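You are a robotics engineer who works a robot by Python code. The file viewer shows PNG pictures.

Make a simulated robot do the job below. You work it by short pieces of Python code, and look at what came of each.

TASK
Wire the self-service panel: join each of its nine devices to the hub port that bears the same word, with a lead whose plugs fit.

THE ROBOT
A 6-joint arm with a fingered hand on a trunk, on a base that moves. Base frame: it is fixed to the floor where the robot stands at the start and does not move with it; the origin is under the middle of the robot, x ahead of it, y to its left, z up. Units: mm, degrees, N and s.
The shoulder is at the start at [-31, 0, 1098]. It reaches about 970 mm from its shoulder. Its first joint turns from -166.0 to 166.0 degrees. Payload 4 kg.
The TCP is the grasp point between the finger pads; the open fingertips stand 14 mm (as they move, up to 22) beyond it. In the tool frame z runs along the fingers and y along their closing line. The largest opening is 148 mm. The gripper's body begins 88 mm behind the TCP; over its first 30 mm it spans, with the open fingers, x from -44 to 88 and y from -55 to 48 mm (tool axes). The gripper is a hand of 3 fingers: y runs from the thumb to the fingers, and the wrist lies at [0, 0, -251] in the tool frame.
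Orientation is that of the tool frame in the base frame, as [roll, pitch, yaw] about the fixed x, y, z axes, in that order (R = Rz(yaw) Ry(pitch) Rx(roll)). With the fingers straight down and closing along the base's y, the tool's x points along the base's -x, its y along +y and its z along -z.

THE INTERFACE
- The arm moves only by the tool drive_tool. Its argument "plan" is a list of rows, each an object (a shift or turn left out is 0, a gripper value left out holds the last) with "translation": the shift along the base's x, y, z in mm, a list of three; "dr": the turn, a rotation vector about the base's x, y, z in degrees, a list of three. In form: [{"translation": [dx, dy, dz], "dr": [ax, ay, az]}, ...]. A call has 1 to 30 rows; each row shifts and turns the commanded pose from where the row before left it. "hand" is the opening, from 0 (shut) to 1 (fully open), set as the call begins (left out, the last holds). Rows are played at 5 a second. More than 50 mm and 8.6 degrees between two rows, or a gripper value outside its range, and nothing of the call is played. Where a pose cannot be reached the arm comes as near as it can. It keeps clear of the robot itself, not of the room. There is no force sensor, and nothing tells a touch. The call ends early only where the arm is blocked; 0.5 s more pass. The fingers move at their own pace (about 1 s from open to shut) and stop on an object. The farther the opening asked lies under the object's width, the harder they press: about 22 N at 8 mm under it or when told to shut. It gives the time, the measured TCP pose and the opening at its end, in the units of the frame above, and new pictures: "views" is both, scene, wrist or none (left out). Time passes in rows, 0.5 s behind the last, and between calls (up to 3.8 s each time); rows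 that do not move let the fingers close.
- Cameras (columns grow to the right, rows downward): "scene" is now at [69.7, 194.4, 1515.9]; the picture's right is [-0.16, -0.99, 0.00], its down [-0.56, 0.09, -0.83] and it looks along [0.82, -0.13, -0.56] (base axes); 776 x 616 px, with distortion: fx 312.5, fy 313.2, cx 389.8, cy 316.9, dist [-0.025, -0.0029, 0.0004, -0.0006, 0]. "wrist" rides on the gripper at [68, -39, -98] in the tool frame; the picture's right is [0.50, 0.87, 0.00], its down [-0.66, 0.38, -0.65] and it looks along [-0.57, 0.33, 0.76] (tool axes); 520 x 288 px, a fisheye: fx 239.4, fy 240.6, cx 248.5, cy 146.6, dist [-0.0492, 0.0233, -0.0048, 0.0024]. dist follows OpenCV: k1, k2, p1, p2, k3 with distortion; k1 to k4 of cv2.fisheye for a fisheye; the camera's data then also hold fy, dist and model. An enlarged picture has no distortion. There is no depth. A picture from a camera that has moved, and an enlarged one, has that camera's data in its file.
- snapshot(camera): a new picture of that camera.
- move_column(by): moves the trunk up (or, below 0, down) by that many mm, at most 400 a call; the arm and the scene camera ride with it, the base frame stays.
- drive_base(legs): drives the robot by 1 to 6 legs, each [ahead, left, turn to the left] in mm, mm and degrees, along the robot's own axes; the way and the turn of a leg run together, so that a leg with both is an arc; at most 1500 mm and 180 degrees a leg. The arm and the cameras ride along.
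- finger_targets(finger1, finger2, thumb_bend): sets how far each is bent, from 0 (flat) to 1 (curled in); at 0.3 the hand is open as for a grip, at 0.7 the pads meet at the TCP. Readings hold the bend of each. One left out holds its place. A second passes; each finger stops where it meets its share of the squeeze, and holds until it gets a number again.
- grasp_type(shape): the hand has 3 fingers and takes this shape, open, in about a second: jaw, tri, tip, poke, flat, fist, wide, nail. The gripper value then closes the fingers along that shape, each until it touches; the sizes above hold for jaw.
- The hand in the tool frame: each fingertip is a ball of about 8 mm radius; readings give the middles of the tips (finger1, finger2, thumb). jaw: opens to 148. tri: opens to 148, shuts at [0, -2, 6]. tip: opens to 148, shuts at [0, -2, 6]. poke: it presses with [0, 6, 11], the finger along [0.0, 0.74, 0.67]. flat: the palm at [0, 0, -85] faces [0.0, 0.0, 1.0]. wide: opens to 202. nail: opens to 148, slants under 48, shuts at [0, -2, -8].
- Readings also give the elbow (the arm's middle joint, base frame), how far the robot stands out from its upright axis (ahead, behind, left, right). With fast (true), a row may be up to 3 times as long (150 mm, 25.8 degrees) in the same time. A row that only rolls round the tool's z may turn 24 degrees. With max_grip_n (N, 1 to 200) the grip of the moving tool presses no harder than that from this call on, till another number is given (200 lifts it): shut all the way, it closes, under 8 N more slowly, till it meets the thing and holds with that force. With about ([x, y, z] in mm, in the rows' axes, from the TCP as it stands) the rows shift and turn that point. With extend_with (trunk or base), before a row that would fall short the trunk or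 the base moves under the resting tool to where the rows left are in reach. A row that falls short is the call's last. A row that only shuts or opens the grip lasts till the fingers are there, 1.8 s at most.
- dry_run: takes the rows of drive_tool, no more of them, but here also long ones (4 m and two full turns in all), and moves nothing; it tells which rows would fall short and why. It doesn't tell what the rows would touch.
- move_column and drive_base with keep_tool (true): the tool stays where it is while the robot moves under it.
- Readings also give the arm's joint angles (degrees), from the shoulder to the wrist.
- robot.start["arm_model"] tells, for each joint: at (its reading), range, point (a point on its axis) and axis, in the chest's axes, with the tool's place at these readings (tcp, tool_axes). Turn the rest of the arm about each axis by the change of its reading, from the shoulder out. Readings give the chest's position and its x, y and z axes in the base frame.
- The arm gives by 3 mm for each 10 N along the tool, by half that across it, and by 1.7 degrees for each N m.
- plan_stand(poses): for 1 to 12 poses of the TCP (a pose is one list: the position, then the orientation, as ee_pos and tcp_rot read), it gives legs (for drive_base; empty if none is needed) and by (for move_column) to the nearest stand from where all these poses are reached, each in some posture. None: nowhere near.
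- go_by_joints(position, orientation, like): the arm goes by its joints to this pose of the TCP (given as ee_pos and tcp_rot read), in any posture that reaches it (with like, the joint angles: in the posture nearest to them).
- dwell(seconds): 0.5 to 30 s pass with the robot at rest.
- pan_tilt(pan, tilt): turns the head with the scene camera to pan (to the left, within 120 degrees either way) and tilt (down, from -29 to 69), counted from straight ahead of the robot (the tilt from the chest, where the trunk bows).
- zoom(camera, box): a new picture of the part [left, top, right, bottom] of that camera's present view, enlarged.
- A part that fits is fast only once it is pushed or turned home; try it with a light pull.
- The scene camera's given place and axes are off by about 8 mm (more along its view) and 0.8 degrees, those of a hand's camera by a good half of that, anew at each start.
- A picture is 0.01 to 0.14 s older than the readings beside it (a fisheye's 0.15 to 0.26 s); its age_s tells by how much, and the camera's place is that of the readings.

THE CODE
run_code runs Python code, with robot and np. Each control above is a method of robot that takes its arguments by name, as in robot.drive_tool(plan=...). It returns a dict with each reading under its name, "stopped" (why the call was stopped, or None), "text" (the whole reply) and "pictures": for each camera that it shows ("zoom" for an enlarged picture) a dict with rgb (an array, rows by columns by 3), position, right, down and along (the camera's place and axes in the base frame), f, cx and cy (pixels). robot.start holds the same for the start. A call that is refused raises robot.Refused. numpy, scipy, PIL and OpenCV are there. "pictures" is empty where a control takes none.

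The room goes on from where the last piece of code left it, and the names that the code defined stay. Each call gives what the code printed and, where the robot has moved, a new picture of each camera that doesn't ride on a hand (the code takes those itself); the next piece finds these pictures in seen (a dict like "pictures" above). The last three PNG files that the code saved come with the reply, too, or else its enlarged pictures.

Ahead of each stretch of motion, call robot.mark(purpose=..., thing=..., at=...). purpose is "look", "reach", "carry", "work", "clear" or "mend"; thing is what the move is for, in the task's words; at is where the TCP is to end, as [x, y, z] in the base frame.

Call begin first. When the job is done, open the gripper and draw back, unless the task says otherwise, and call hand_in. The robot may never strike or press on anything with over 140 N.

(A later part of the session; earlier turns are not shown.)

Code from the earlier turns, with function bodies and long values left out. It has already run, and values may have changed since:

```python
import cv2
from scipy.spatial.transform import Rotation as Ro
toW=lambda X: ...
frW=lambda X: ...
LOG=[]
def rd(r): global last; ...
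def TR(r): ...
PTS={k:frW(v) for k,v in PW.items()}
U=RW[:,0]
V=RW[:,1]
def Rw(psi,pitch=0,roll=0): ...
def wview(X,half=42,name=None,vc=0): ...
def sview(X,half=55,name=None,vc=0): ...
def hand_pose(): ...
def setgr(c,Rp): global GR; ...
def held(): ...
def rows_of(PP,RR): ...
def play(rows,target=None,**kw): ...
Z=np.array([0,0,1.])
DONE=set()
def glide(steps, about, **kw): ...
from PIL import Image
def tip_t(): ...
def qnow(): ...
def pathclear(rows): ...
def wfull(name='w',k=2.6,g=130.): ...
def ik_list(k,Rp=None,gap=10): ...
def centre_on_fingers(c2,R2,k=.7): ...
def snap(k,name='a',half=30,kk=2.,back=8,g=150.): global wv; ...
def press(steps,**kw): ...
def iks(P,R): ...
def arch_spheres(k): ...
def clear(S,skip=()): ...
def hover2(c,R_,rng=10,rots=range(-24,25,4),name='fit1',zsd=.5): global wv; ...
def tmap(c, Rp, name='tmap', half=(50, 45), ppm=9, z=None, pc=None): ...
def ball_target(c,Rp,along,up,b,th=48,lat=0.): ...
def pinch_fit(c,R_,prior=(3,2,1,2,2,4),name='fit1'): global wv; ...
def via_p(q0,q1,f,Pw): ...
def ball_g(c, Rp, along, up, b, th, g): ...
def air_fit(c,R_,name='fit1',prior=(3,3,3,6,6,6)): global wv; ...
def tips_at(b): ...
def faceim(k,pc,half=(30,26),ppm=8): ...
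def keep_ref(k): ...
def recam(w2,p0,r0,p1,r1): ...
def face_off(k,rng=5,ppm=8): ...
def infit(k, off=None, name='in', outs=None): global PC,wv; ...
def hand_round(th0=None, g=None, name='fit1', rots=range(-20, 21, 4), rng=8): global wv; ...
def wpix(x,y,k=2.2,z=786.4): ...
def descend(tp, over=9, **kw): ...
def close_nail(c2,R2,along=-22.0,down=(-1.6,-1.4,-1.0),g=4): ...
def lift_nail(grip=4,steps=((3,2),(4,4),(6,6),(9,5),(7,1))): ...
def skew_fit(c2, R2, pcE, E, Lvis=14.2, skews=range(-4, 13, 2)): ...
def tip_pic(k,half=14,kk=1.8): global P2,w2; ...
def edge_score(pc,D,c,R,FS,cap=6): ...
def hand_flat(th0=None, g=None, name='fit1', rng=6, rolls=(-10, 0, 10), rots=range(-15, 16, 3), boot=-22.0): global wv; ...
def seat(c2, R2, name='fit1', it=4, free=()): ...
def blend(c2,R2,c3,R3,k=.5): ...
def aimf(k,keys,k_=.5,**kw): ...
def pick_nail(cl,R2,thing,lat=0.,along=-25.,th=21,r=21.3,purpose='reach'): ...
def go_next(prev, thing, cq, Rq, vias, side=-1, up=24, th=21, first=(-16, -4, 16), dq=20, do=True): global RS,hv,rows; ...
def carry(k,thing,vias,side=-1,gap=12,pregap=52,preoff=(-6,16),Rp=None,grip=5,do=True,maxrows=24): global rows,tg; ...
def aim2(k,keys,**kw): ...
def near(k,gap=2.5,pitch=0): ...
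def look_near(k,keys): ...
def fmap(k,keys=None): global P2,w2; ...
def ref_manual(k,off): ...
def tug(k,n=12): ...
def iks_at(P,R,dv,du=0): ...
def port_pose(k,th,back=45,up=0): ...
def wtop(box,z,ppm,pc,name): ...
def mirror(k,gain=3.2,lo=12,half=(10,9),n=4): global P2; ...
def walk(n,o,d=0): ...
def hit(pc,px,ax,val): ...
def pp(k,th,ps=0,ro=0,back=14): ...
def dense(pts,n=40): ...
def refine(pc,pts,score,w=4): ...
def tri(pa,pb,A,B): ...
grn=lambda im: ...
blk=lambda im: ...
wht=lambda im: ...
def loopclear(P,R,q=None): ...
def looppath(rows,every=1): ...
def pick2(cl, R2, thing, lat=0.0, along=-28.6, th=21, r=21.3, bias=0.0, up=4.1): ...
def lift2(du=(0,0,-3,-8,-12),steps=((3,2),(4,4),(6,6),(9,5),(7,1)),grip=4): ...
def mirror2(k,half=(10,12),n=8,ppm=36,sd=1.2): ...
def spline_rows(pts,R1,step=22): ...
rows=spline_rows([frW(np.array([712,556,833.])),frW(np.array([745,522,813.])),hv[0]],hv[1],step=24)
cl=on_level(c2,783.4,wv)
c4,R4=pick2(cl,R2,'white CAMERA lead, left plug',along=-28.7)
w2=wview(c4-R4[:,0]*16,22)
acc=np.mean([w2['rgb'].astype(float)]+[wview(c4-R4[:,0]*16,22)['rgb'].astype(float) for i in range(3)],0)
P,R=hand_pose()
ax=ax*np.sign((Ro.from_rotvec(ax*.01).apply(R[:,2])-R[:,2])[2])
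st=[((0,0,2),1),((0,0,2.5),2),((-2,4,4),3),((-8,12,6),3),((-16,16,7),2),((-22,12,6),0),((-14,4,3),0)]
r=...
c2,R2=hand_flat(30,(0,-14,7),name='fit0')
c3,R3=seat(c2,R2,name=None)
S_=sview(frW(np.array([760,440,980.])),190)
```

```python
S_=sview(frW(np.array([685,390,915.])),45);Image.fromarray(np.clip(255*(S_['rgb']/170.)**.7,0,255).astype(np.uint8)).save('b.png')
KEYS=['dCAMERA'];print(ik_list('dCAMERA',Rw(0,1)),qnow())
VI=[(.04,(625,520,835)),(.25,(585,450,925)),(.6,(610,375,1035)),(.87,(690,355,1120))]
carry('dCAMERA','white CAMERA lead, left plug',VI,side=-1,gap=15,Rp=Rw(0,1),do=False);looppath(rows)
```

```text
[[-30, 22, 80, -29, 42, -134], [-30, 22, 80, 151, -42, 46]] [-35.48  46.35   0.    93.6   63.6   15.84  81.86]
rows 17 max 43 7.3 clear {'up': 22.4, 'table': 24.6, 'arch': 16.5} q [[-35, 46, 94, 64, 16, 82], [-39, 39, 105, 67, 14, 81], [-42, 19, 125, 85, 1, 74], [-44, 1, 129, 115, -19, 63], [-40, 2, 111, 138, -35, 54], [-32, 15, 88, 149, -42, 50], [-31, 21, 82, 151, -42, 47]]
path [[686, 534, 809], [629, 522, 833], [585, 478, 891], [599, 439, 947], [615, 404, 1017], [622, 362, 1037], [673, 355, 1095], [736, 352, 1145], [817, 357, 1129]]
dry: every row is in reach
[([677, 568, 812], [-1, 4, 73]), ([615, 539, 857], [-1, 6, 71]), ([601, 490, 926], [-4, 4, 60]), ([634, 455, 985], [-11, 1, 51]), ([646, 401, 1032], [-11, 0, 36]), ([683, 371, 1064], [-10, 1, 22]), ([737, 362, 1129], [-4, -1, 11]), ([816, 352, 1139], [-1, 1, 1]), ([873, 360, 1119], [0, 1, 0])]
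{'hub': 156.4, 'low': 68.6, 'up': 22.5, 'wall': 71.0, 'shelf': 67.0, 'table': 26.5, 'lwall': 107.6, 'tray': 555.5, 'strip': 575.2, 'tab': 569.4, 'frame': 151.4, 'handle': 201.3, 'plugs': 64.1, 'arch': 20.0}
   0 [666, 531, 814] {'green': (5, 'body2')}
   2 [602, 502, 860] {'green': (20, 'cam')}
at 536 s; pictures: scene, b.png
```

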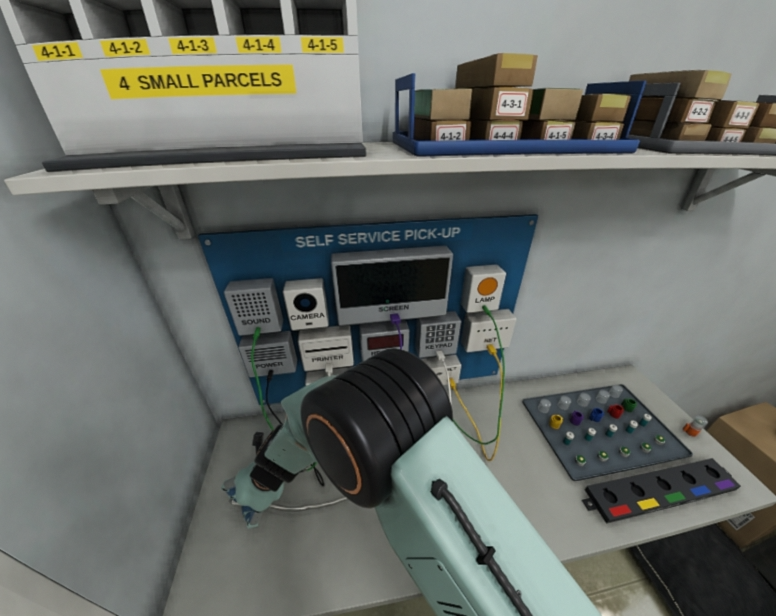

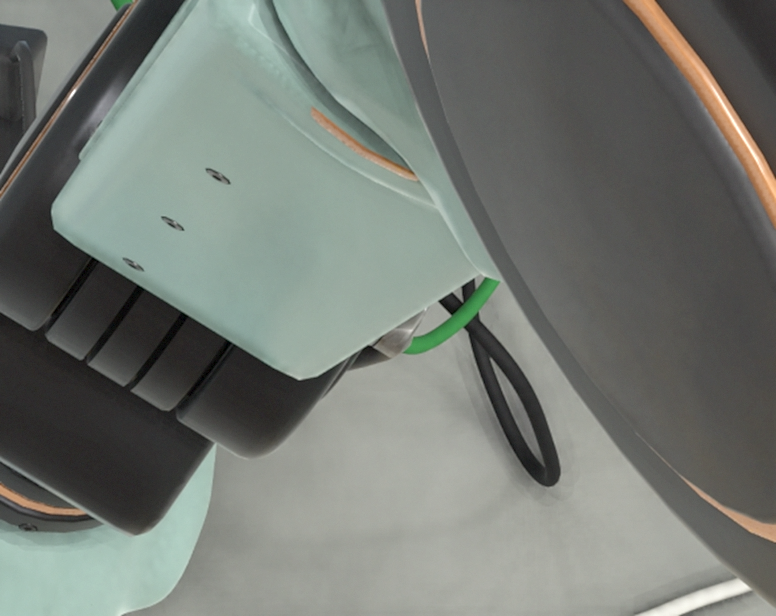

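```python
VI=[(.04,(618,522,832)),(.25,(580,450,920)),(.6,(615,370,1025)),(.87,(700,352,1105))]
carry('dCAMERA','white CAMERA lead, left plug',VI,side=-1,gap=15,Rp=Rw(0,1),preoff=(-5,8),do=False);looppath(rows)
carry('dCAMERA','white CAMERA lead, left plug',VI,side=-1,gap=15,Rp=Rw(0,1),preoff=(-5,8),grip=6)
c4,R4=aim2('dCAMERA',KEYS);keep_ref('dCAMERA');snap('dCAMERA','a',half=40,back=14)
```

```text
rows 16 max 44 7.8 clear {'up': 22.4, 'table': 24.6, 'arch': 16.5} q [[-35, 46, 94, 64, 16, 82], [-39, 39, 105, 67, 14, 81], [-42, 19, 125, 85, 2, 74], [-43, 2, 129, 114, -18, 63], [-38, 4, 110, 137, -34, 55], [-32, 15, 89, 148, -41, 51], [-31, 21, 82, 151, -42, 47]]
path [[686, 534, 809], [624, 525, 829], [578, 478, 886], [597, 436, 944], [619, 395, 1011], [634, 355, 1033], [693, 352, 1095], [770, 353, 1128], [834, 360, 1119]]
dry: every row is in reach
[([676, 570, 811], [-1, 4, 74]), ([608, 541, 852], [0, 6, 72]), ([597, 489, 922], [-3, 4, 60]), ([636, 448, 981], [-11, 1, 49]), ([650, 390, 1019], [-11, 1, 34]), ([700, 365, 1062], [-9, 1, 19]), ([765, 357, 1124], [-3, 0, 8]), ([852, 356, 1125], [0, 1, 0]), ([873, 360, 1119], [0, 1, 0])]
{'hub': 156.9, 'low': 68.6, 'up': 22.5, 'wall': 71.0, 'shelf': 67.9, 'table': 26.0, 'lwall': 107.1, 'tray': 548.5, 'strip': 568.2, 'tab': 562.8, 'frame': 145.5, 'handle': 200.2, 'plugs': 64.1, 'arch': 20.7}
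   0 [665, 533, 813] {'green': (6, 'body2')}
rows 16 max 44 7.8 clear {'up': 22.4, 'table': 24.6, 'arch': 16.5} q [[-35, 46, 94, 64, 16, 82], [-39, 39, 105, 67, 14, 81], [-42, 19, 125, 85, 2, 74], [-43, 2, 129, 114, -18, 63], [-38, 4, 110, 137, -34, 55], [-32, 15, 89, 148, -41, 51], [-31, 21, 82, 151, -42, 47]]
path [[686, 534, 809], [624, 525, 829], [578, 478, 886], [597, 436, 944], [619, 395, 1011], [634, 355, 1033], [693, 352, 1095], [770, 353, 1128], [834, 360, 1119]]
dry: every row is in reach
t 540.4 at [ 833.14  358.01 1118.9 ] err [-1.24 -1.77  0.15] [0.12, -0.0, 0.02] q [-30.  21.  82. 151. -42.  46.] bend [0.74, 0.74, 0.63]
[[9.1, 3.4, -8.1], [-7.8, 3.3, -8.7], [0.3, -8.5, -9.6]]
fit c [851.77, 358.13, 1119.02] rpy [0.9, -0.1, -0.4] {} n [86] sd [0.48, 0.48, 0.79, 0.99, 1.11, 0.8]
score 5.4 in tool [0.13, -14.88, 9.52] th_eff 34.0 skew 1.4 roll -1.0 tips in plug [[-24.8, -9.6, 4.2], [-25.4, 7.2, 5.1], [-16.0, -0.8, 12.3]]
ports [('dCAMERA', 44)] corr [0.25, -0.29, -0.06, 0.1, 0.06, 0.16] bias -0.21 rms 0.34
tip - port [-13.25, -1.81, -0.74] rpy [0.8, -0.0, -0.6]
fit c [850.93, 357.0, 1120.65] rpy [0.2, 0.7, -0.2] {} n [84] sd [0.13, 0.1, 0.19, 1.01, 1.09, 0.85]
seated: in tool [1.18, -15.11, 7.67] th_eff 34.8 skew 1.1 roll -1.7 tips in plug [[-24.0, -8.5, 2.1], [-24.6, 8.4, 3.2], [-15.3, 0.3, 10.4]] score 5.51
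ports [('dCAMERA', 44)] corr [0.27, -0.29, -0.08, 0.1, 0.06, 0.14] bias -0.19 rms 0.33
tip - port [-14.1, -2.84, 0.58] rpy [0.1, 0.8, -0.3]
ports [('dCAMERA', 44)] corr [0.25, -0.3, -0.09, 0.1, 0.06, 0.16] bias -0.23 rms 0.34
tip - port [-13.68, -2.34, -0.08] rpy [0.5, 0.4, -0.4]
at 540 s; pictures: scene, fit0.png, a.png
```

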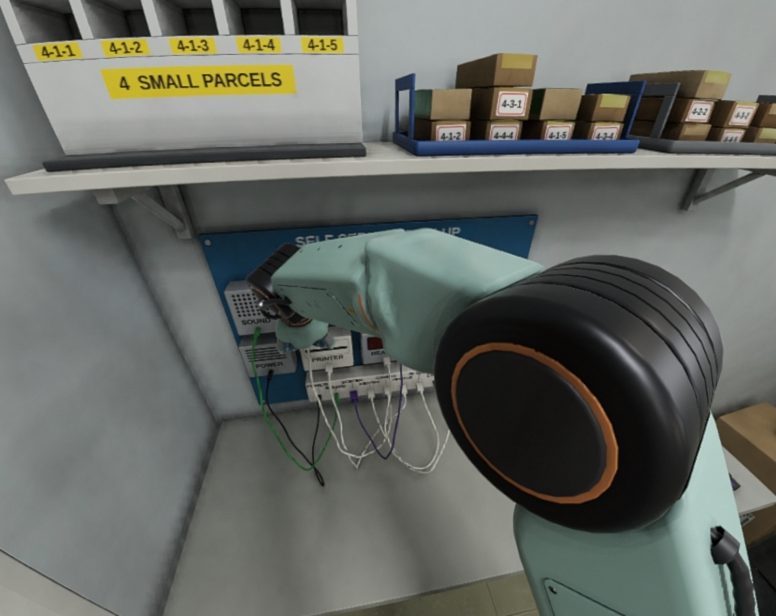

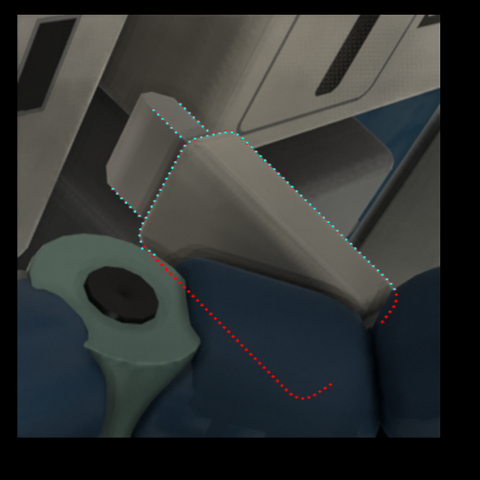

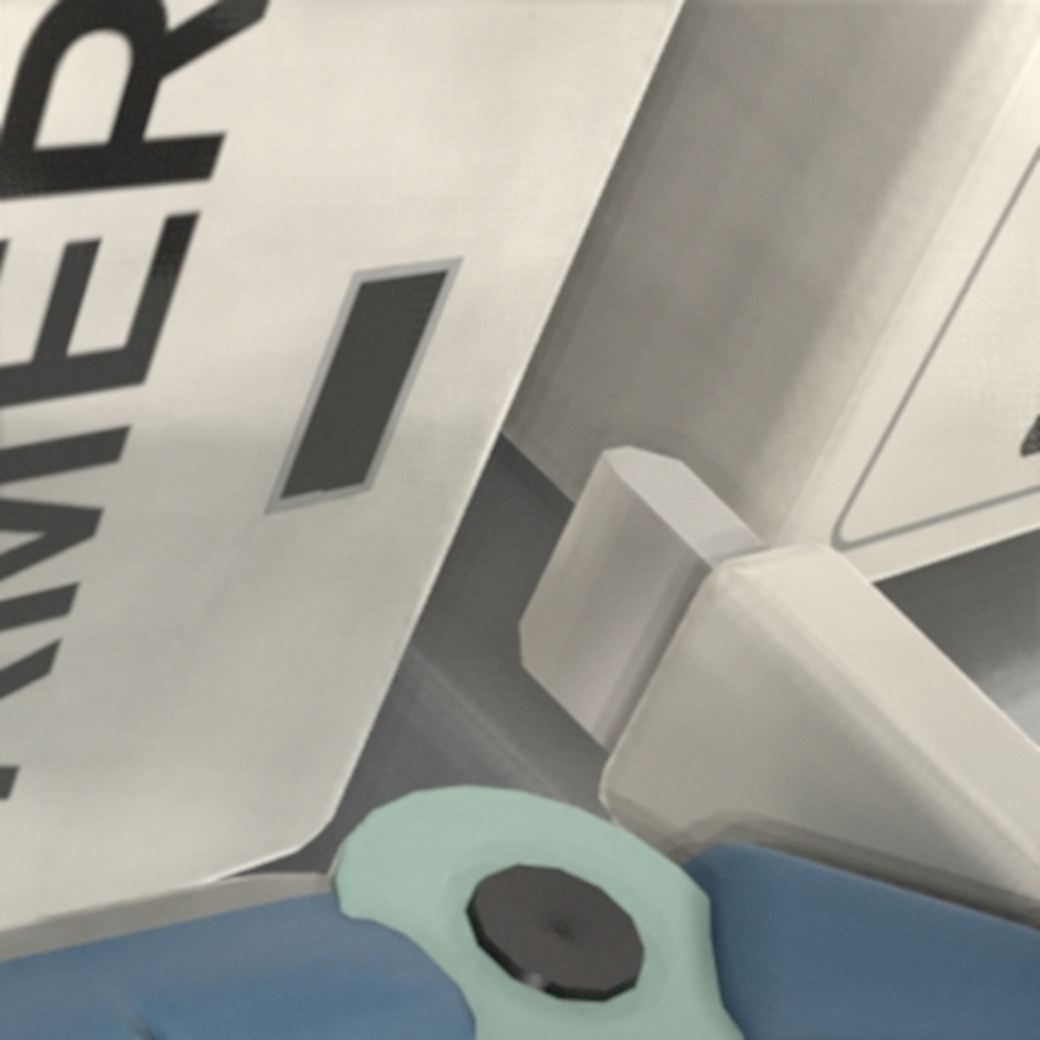

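```python
near('dCAMERA',gap=2.8,pitch=-.5);c4,R4=look_near('dCAMERA',KEYS);mirror('dCAMERA',half=(12,9));print(qnow())
```

```text
t 541.4 asked [10.9, 2.0, -0.5] [-0.5, -0.9, 0.4] got [10.8, 1.9, -1.2] None [[9.1, 3.4, -8.1], [-7.8, 3.3, -8.7], [0.3, -8.5, -9.6]]
fit c [862.54, 360.24, 1118.08] rpy [0.4, -0.8, 0.3] {} n [86] sd [0.51, 0.49, 0.82, 1.02, 1.14, 0.81]
score 5.3 in tool [0.13, -14.89, 9.53] th_eff 34.2 skew 1.2 roll -0.9 tips in plug [[-24.8, -9.6, 4.2], [-25.5, 7.3, 5.0], [-16.0, -0.7, 12.2]]
fit c [861.74, 359.2, 1119.62] rpy [0.1, -0.0, 0.6] {} n [84] sd [0.14, 0.1, 0.19, 1.06, 1.09, 0.83]
seated: in tool [1.1, -15.11, 7.78] th_eff 35.0 skew 1.0 roll -1.2 tips in plug [[-24.1, -8.5, 2.2], [-24.7, 8.4, 3.1], [-15.4, 0.3, 10.5]] score 5.26
ports [('dCAMERA', 44)] corr [0.18, 0.06, 0.15, 0.01, 0.02, 0.17] bias -0.12 rms 0.3
tip - port [-3.12, 0.67, -0.72] rpy [0.3, -0.3, 0.3]
per mm of gap [1.15, -1.5] model end on map [4.25, -5.41]
{'hub': 175.2, 'low': 62.4, 'up': 14.3, 'wall': 62.8, 'shelf': 68.9, 'table': 331.4, 'lwall': 259.4, 'tray': 597.0, 'strip': 646.6, 'tab': 652.3, 'frame': 305.2, 'handle': 424.5, 'plugs': 60.0, 'arch': 56.4}
face off [-0.12, 0.5, 0.98] per mm [1.15, -1.51]
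[-30.24  22.16   0.    80.   150.27 -41.55  46.13]
at 541 s; pictures: scene, fit0.png, face.png, a.png
```

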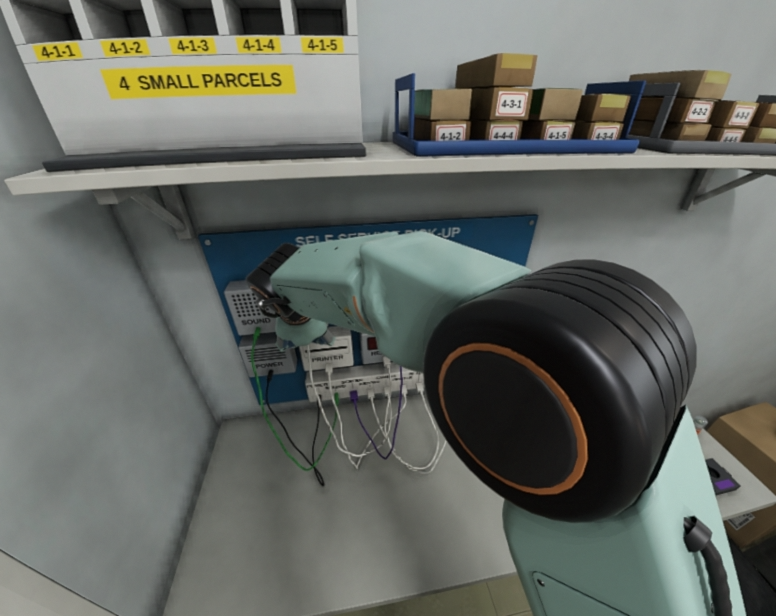

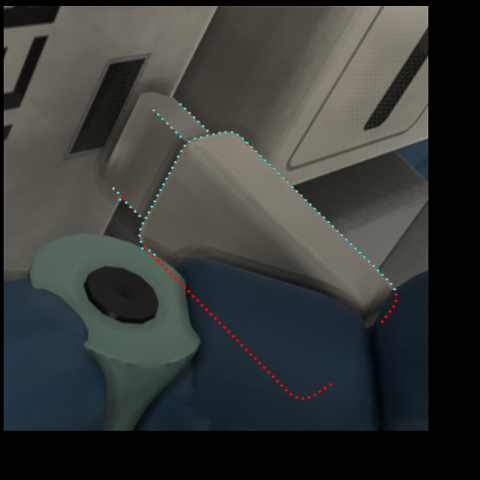

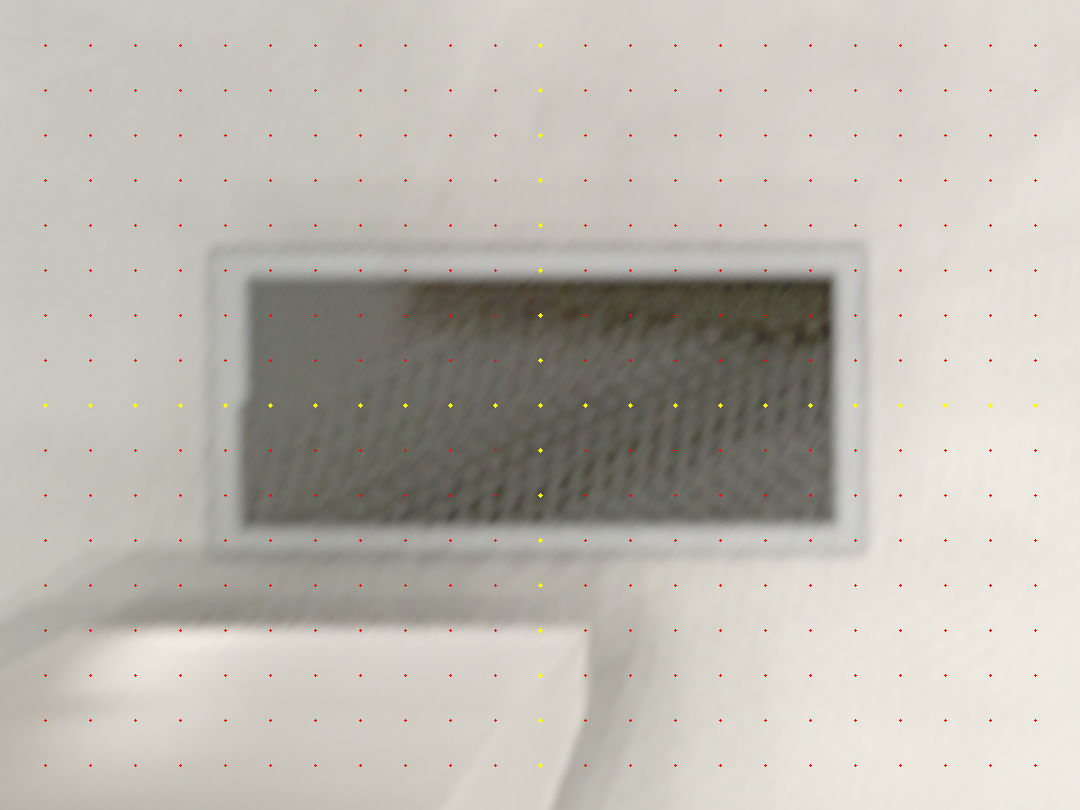

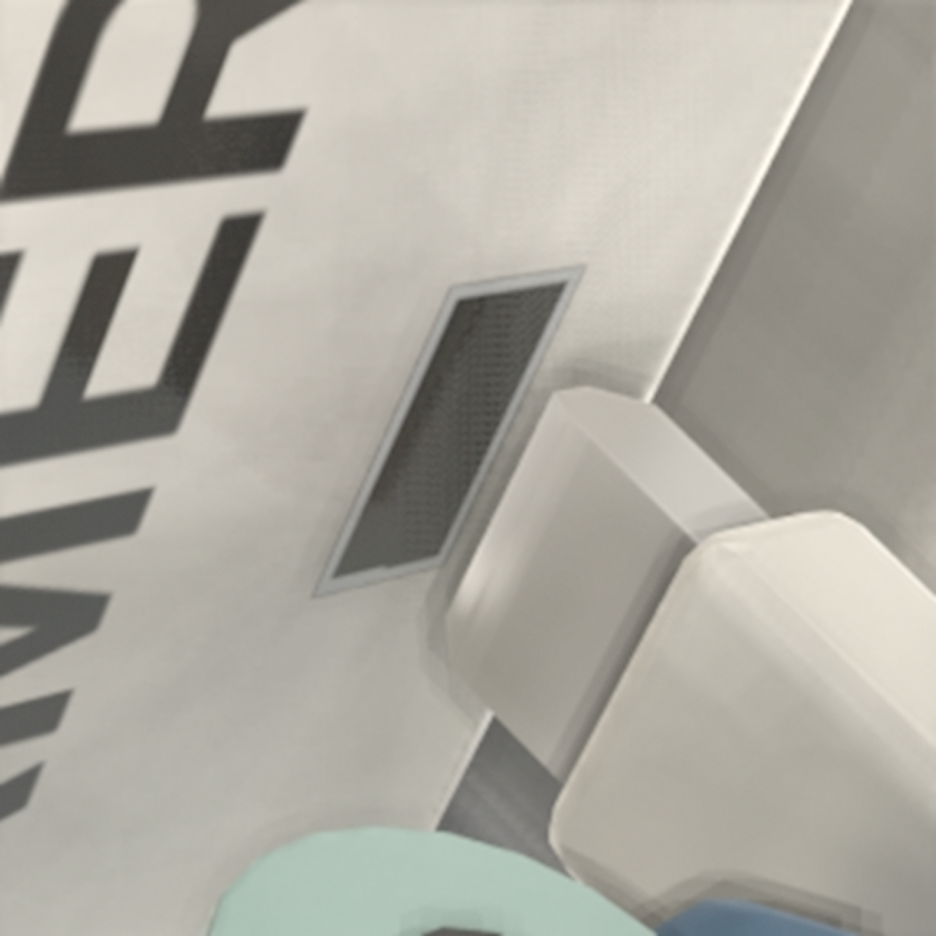

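```python
press([(1,-1.1,1.3),(2.4,0,.1),(2.8,0,0)]);ci,Ri=infit('dCAMERA',outs=np.arange(3.5,10,.25));mirror('dCAMERA',half=(12,9));print('rear',toW(ci-Ri[:,0]*24-PTS['dCAMERA']))
```

```text
t 542.3 asked [6.2, -1.1, 1.4] got [5.2, 1.1, 2.1] None [[9.1, 3.4, -8.1], [-8.0, 5.2, -8.1], [0.3, -8.5, -9.6]]
face off [1.62, 1.12, 0.96]
coarse [3.15, 6.5, -1.0, -1.0]
body front [-6.44, 0.39, -0.15] rpy [-0.2, -1.2, -0.3] TCP [-38.0, -0.1, -0.6] tips [[-45.2, -9.5, 3.8], [-47.2, 7.6, 3.2], [-36.6, -0.6, 12.1]]
face off [1.62, 1.12, 0.96] per mm [1.24, -1.68]
rear [-44.43   0.6   -0.91]
at 542 s; pictures: scene, in.png, face.png, a.png
```

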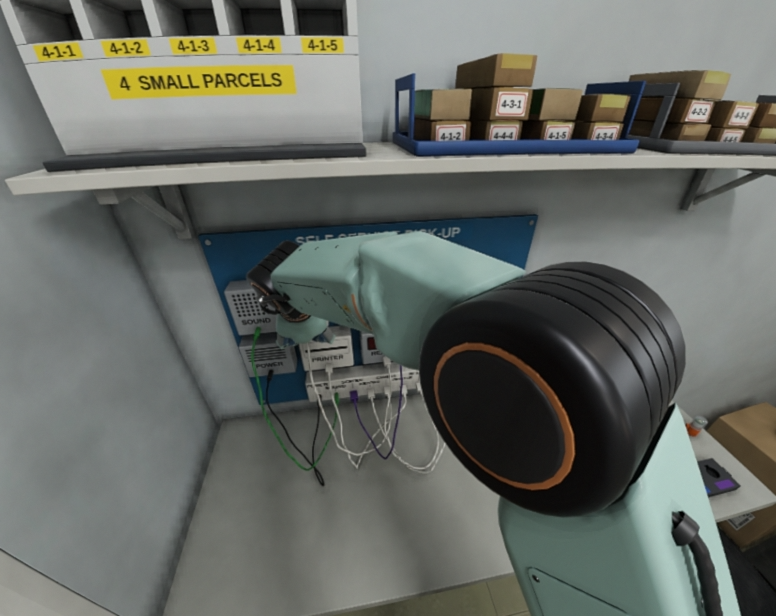

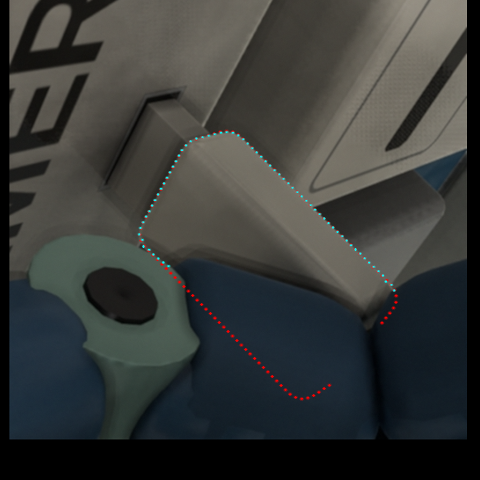

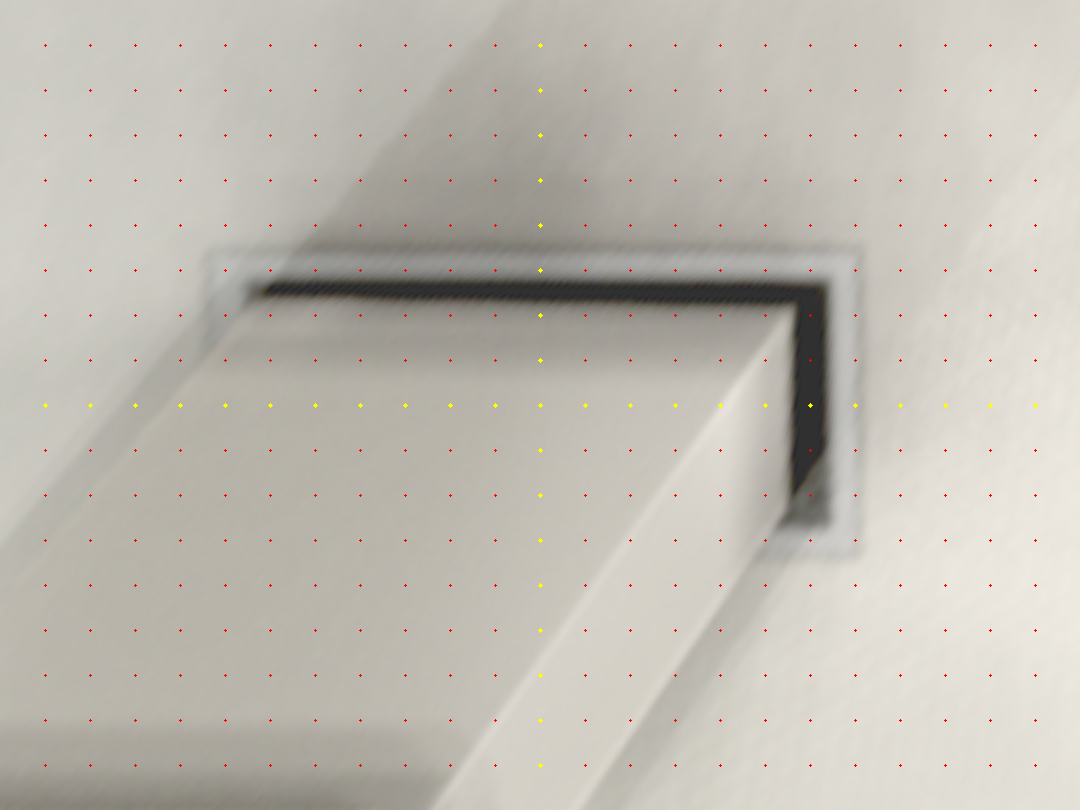

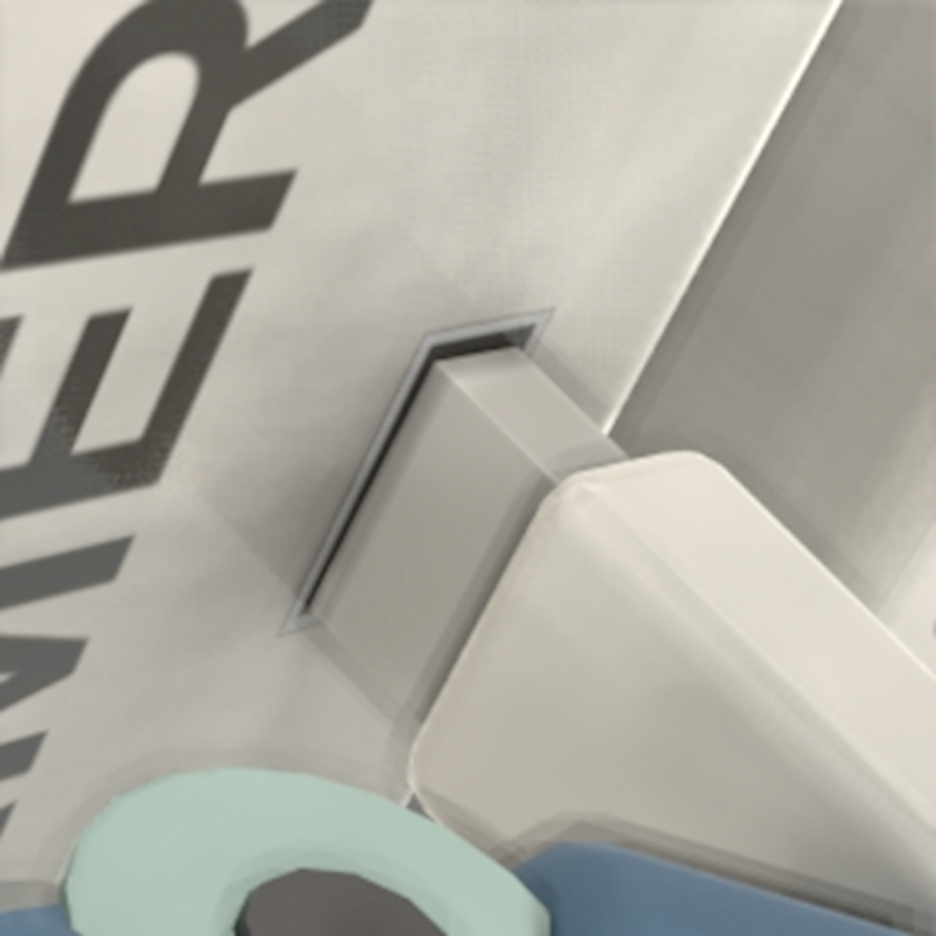

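```python
P,R=hand_pose();c,R_=held();ab=R.T@(c-R_[:,0]*24-P)
glide([((1.6,-.3,.3),(0,-2,0),1),((2.8,-.1,.2),(0,-3.5,0),2)],ab,max_grip_n=10)
ci,Ri=infit('dCAMERA',outs=np.arange(2.5,6.5,.25));print('rear',toW(ci-Ri[:,0]*24-PTS['dCAMERA']))
```

```text
t 543.3 got [1.9, -2.6, 0.1] asked [4.5, -0.4, 1.2] None [0.74, 0.74, 0.88]
face off [0.0, 2.0, 0.96]
coarse [3.46, 5.25, 2.0, -1.0]
body front [-5.44, -0.34, 0.23] rpy [1.0, -1.7, 1.4] TCP [-36.8, -1.8, -0.4] tips [[-45.2, -11.6, 3.2], [-46.2, 5.9, 2.6], [-38.4, -1.8, 12.1]]
rear [-43.41  -1.29  -0.9 ]
at 543 s; pictures: scene, in.png
```

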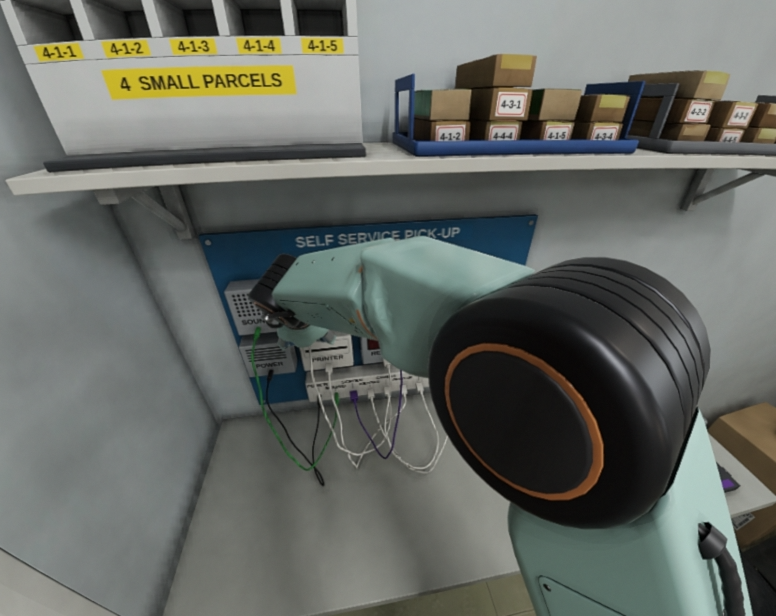

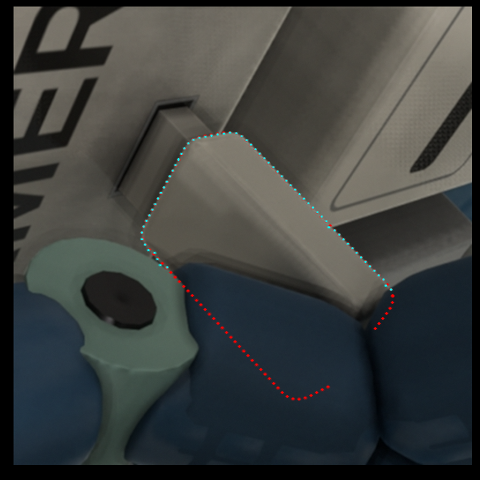

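```python
import inspect
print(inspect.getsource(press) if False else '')
r=press([(2,.7,.5),(2.6,.4,.3),(2.6,0,0),(2.6,0,0)],max_grip_n=20)
infit('dCAMERA',outs=np.arange(-1,5.5,.25)); snap('dCAMERA','a')
```

```text
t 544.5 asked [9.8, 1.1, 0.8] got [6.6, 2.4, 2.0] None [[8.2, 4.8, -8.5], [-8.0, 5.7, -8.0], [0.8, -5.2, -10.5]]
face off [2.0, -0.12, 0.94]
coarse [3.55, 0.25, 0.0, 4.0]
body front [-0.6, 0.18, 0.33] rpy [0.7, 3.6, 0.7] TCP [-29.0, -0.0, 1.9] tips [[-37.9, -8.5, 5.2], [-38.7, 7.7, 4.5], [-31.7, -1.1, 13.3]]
at 544 s; pictures: scene, in.png, a.png
```

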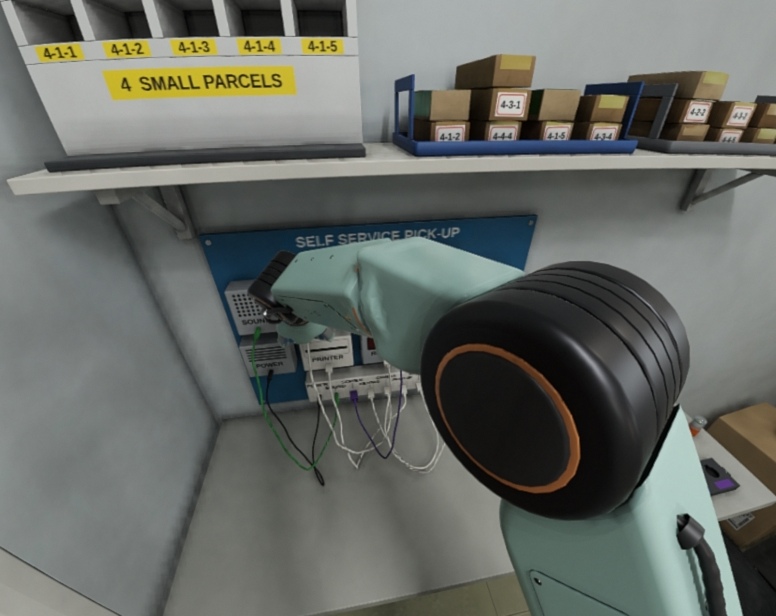

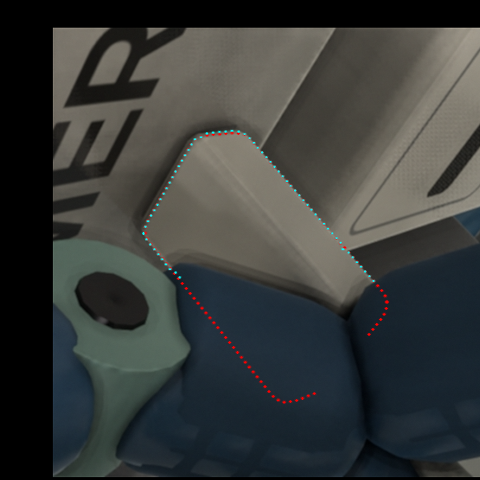

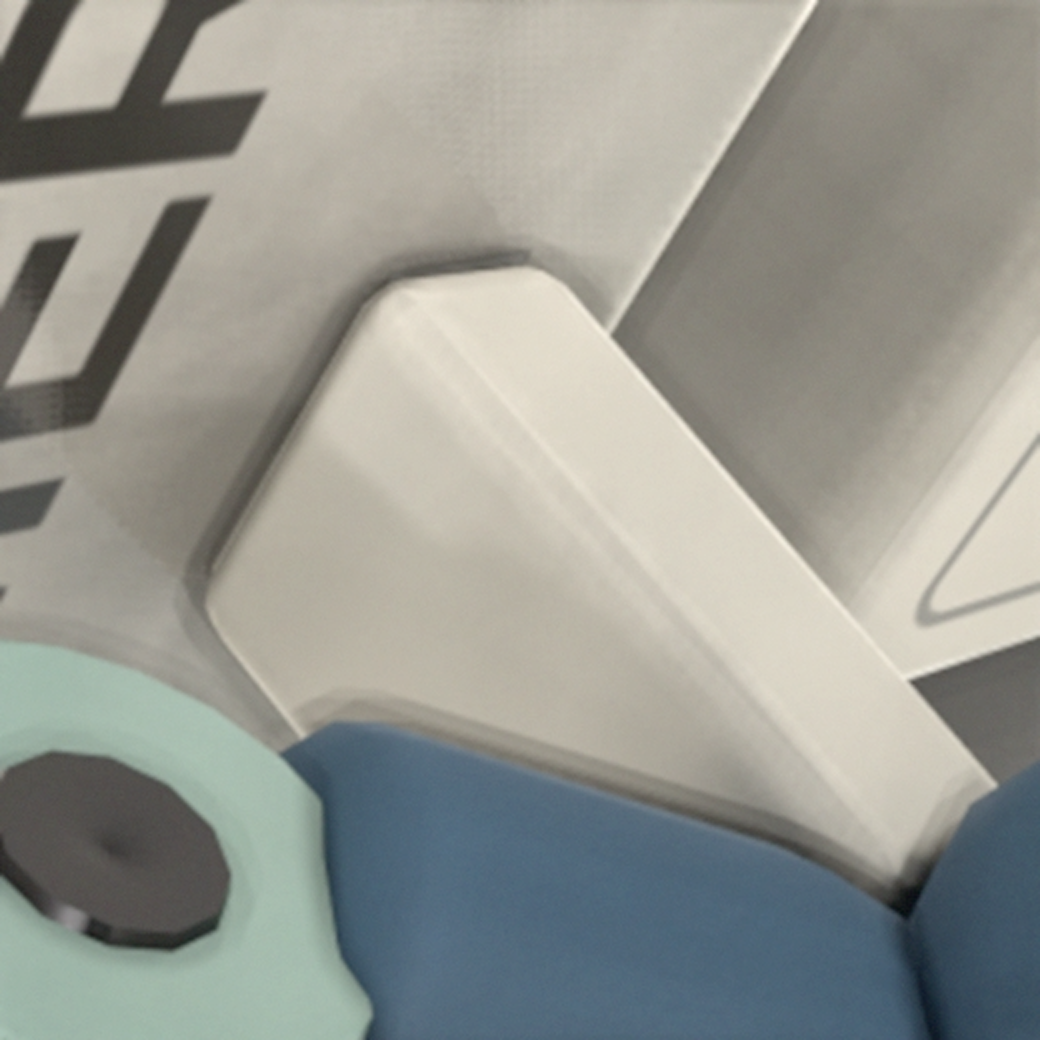

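```python
tug('dCAMERA',12)
print(len(DONE),sorted(DONE))
```

```text
t 545.6 asked [-12.0, 0.0, 0.0] got [-3.7, -0.8, -1.0] None [[8.3, 2.8, -6.3], [-8.3, 2.9, -7.0], [0.6, -7.3, -10.2]]
face off [2.0, -0.62, 0.89]
coarse [3.64, 0.0, 0.0, 1.0]
body front [-0.11, -0.0, 0.45] rpy [1.1, -0.0, -0.1] TCP [-32.5, -0.7, 1.2] tips [[-38.5, -9.2, 4.1], [-39.5, 7.3, 4.8], [-33.5, -1.5, 13.7]]
18 ['dCAMERA', 'dKEYPAD', 'dLAMP', 'dNET', 'dPOWER', 'dPRINTER', 'dREADER', 'dSCREEN', 'dSOUND', 'hCAMERA', 'hKEYPAD', 'hLAMP', 'hNET', 'hPOWER', 'hPRINTER', 'hREADER', 'hSCREEN', 'hSOUND']
at 546 s; pictures: scene, in.png
```

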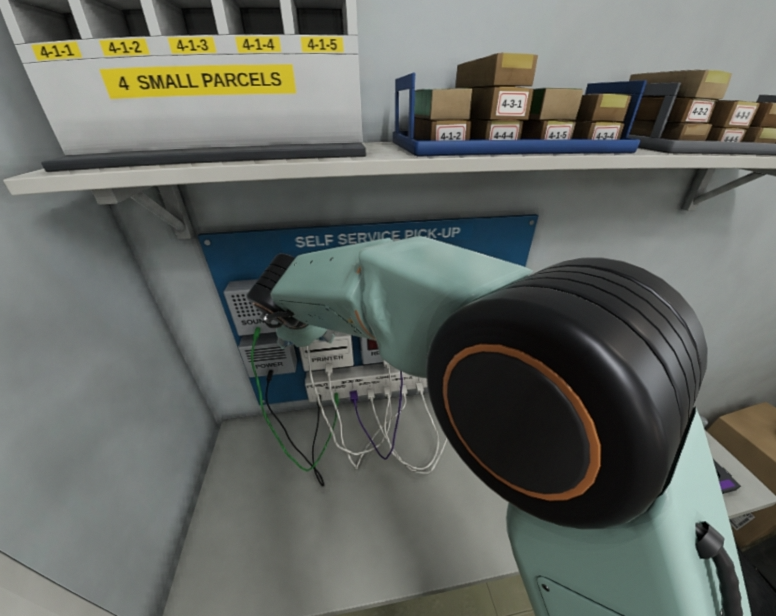

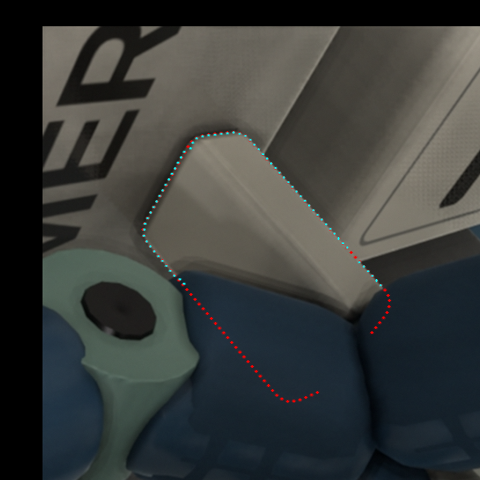

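```python
import inspect
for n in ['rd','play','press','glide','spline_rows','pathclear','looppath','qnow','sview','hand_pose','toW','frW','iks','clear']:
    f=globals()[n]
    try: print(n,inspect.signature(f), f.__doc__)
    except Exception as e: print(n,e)
r=robot.snapshot(camera='scene')
print({k:v for k,v in r.items() if k not in('pictures','text')})
print(U,V,Z)
```

```text
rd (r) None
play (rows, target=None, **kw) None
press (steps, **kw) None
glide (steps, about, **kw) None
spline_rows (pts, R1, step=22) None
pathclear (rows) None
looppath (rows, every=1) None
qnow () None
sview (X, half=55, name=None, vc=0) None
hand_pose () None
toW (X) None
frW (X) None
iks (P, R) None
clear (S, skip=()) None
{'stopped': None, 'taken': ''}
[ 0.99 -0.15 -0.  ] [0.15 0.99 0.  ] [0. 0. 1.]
at 546 s; pictures: none, as the robot has not moved
```

```python
import dis
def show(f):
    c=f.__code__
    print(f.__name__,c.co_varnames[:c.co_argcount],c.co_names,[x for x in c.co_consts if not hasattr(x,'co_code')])
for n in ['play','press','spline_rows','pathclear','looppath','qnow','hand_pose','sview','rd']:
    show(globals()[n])
P,R=hand_pose()[:2] if isinstance(hand_pose(),tuple) else (None,None)
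print(P,R,toW(P), qnow())
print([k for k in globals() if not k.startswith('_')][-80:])
```

```text
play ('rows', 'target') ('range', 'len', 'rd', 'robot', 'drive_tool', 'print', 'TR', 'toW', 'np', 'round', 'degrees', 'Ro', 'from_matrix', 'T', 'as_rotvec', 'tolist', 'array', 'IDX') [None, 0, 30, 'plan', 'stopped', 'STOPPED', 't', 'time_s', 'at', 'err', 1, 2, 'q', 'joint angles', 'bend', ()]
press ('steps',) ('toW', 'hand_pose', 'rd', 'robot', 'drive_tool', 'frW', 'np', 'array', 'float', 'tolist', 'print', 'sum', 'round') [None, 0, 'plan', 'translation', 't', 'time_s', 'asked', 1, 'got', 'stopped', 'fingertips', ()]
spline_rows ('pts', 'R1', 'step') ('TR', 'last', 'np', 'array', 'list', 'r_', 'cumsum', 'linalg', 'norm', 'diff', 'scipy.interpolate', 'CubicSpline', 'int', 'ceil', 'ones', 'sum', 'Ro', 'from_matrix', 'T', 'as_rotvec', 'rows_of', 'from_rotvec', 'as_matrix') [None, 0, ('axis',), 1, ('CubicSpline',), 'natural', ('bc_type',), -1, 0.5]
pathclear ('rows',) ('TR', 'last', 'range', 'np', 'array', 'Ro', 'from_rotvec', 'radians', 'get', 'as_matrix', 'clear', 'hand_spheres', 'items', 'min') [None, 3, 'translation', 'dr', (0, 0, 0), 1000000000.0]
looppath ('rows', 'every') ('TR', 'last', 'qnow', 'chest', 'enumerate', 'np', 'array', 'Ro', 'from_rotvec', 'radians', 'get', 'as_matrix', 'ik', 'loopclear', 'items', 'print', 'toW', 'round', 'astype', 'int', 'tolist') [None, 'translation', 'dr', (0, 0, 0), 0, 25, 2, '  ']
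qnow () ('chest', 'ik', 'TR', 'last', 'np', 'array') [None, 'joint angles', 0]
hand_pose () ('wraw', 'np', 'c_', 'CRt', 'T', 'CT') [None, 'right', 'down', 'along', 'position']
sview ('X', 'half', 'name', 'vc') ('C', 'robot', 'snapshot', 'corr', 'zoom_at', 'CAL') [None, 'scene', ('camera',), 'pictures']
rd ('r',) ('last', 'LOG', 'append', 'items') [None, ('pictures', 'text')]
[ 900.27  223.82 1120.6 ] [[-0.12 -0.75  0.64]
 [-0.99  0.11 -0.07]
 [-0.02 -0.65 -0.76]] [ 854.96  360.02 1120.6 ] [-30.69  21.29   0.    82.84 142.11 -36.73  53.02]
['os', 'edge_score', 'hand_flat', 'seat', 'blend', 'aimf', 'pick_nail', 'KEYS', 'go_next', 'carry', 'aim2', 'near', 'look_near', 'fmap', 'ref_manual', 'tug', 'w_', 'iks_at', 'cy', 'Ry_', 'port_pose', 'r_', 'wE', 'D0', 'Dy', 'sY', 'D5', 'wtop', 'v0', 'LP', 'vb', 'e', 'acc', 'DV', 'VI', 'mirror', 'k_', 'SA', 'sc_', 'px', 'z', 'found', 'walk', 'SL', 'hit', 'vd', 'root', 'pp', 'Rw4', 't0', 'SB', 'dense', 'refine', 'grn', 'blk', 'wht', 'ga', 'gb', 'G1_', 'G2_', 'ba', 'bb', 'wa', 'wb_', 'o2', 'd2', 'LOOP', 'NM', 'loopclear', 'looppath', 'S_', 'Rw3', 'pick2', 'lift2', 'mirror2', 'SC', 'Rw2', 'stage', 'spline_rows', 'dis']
at 546 s; pictures: none, as the robot has not moved
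```

```python
from scipy.spatial.transform import Rotation as Ro
print({k:last[k] for k in last})
P0,R0=TR(last)
print(toW(P0))
w0=toW(P0)
pts=[w0+np.array(d) for d in [(-7,0,8),(-23,0,23),(-44,0,38),(-110,-8,62),(-200,-90,70),(-270,-260,40),(-340,-430,0)]]
R1=Ro.from_rotvec(np.radians([0,0,-35])).as_matrix()@R0
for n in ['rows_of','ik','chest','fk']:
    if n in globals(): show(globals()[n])
```

```text
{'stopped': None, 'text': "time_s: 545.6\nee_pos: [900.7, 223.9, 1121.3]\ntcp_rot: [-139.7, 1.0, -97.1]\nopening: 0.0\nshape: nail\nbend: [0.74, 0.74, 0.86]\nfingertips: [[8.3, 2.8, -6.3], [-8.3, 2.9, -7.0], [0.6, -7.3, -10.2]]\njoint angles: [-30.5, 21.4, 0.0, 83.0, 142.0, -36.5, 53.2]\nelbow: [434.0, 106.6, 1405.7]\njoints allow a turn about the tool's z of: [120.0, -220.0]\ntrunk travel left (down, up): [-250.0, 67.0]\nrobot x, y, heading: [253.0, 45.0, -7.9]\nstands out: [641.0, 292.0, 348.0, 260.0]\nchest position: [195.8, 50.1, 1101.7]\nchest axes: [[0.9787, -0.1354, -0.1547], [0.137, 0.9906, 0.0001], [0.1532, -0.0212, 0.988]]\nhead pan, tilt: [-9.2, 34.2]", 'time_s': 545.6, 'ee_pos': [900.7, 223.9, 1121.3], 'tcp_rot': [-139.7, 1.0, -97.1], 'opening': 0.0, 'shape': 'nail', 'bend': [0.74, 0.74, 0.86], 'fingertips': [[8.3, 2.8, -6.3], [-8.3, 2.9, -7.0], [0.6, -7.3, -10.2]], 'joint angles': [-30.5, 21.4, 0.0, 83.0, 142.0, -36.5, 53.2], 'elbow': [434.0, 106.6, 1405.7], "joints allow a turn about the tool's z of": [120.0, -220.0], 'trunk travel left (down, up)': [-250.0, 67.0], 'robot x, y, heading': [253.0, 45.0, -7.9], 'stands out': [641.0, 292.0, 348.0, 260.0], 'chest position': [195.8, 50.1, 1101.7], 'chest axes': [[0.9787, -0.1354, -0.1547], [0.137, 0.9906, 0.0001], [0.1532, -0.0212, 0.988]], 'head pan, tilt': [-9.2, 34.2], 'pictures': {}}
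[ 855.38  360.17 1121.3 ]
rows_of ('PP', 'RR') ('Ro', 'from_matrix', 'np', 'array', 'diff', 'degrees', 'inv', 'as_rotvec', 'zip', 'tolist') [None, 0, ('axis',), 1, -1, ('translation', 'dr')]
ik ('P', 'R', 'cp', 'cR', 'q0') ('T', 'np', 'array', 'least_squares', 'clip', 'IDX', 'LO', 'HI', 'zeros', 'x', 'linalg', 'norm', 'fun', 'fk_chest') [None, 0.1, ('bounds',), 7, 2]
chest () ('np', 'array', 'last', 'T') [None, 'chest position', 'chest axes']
at 546 s; pictures: none, as the robot has not moved
```

```python
first=[(0,0,0),(-7,0,8),(-16,0,15),(-21,0,15)]
rows1=[{'translation':(U*a+V*b+Z*c).tolist()} for a,b,c in first]
Pa=w0+np.sum(first,0)
ptsW=[Pa,Pa+np.array([-60,-6,30]),Pa+np.array([-140,-80,42]),Pa+np.array([-200,-240,20]),Pa+np.array([-240,-440,-20])]
R1=Ro.from_rotvec(np.radians([0,0,-45])).as_matrix()@R0
from scipy.interpolate import CubicSpline
PW=np.array(ptsW); s=np.r_[0,np.cumsum(np.linalg.norm(np.diff(PW,axis=0),axis=1))]
cs=CubicSpline(s,PW,bc_type='natural')
wts=np.array([.7,.9]+[1]*11+[.8,.5,.25]); ss=np.r_[0,np.cumsum(wts)]/wts.sum()*s[-1]
PP=[frW(cs(x)) for x in ss]
fr=np.clip((ss/s[-1]-.08)/.92,0,1)
RR=[Ro.from_rotvec(np.radians([0,0,-45*f])).as_matrix()@R0 for f in fr]
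rows2=rows_of(PP,RR)
print(len(rows2),[round(float(np.linalg.norm(r['translation'])),1) for r in rows2], toW(PP[-1]))
print(robot.dry_run(plan=rows1+rows2)['text'])
try:
    print(pathclear(rows1+rows2))
    looppath(rows1+rows2,2)
except Exception as e: print('err',e)
```

```text
16 [28.4, 35.0, 38.2, 40.5, 41.6, 40.3, 39.5, 39.2, 39.2, 39.3, 39.3, 39.4, 39.4, 31.5, 19.7, 9.9] [ 571.38  -79.83 1139.3 ]
every row is in reach
fingertips at the last pose, as now bent (base frame): [[540.0, -166.0, 1142.0], [552.0, -157.0, 1142.0], [549.0, -166.0, 1151.0]]
{'hub': 175.3, 'low': 58.0, 'up': 8.0, 'wall': 56.5, 'shelf': 70.7, 'table': 333.8, 'lwall': 258.9, 'tray': 334.7, 'strip': 345.0, 'tab': 364.2, 'frame': 258.5, 'handle': 376.6, 'plugs': -2.0, 'arch': 22.7}
at 546 s; pictures: scene
```

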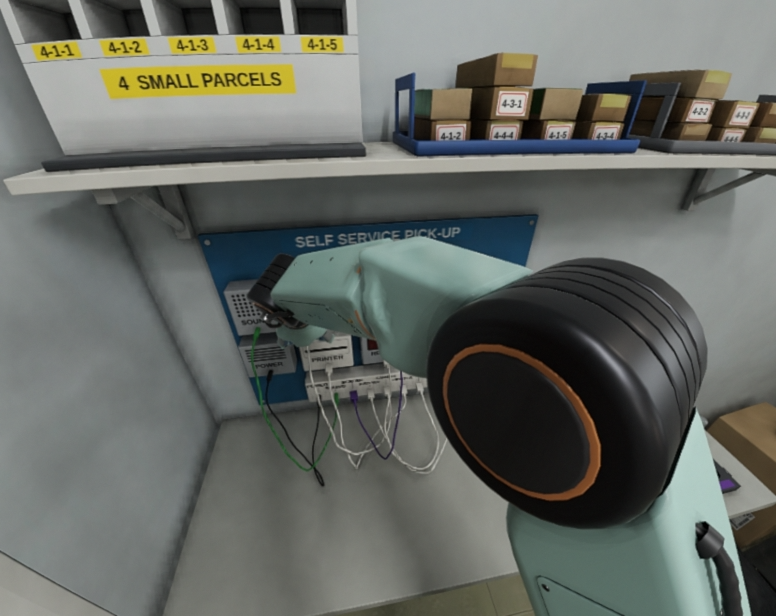

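```python
robot.mark(purpose='clear',thing='CAMERA lead plug',at=[float(x) for x in PP[-1]])
play(rows1,hand=.09)
play(rows2,hand=1.0)
print(last['text'])
```

```text
t 547.5 at [ 809.62  360.21 1159.7 ] q [-34.  14.  88. 141. -40.  55.] bend [0.72, 0.72, 0.6]
t 551.0 at [ 569.29  -80.85 1139.2 ] q [ 16. -27. 137. 146. -28.  55.] bend [0.29, 0.3, 0.31]
time_s: 551.0
ee_pos: [550.0, -167.7, 1139.2]
tcp_rot: [-139.5, 1.1, -142.3]
opening: 147.0
shape: nail
bend: [0.29, 0.3, 0.31]
fingertips: [[71.9, 40.3, 6.0], [-71.3, 41.6, 6.3], [0.3, -82.0, 5.9]]
joint angles: [16.1, -26.6, 0.0, 137.4, 145.9, -28.2, 55.4]
elbow: [157.3, 92.6, 1464.6]
joints allow a turn about the tool's z of: [110.0, -230.0]
trunk travel left (down, up): [-250.0, 67.0]
robot x, y, heading: [252.8, 45.0, -7.9]
stands out: [382.0, 293.0, 348.0, 260.0]
chest position: [193.9, 51.9, 1102.5]
chest axes: [[0.9788, -0.1351, -0.1542], [0.1367, 0.9906, 0.0], [0.1527, -0.0211, 0.988]]
head pan, tilt: [-9.2, 34.2]
at 551 s; pictures: scene
```

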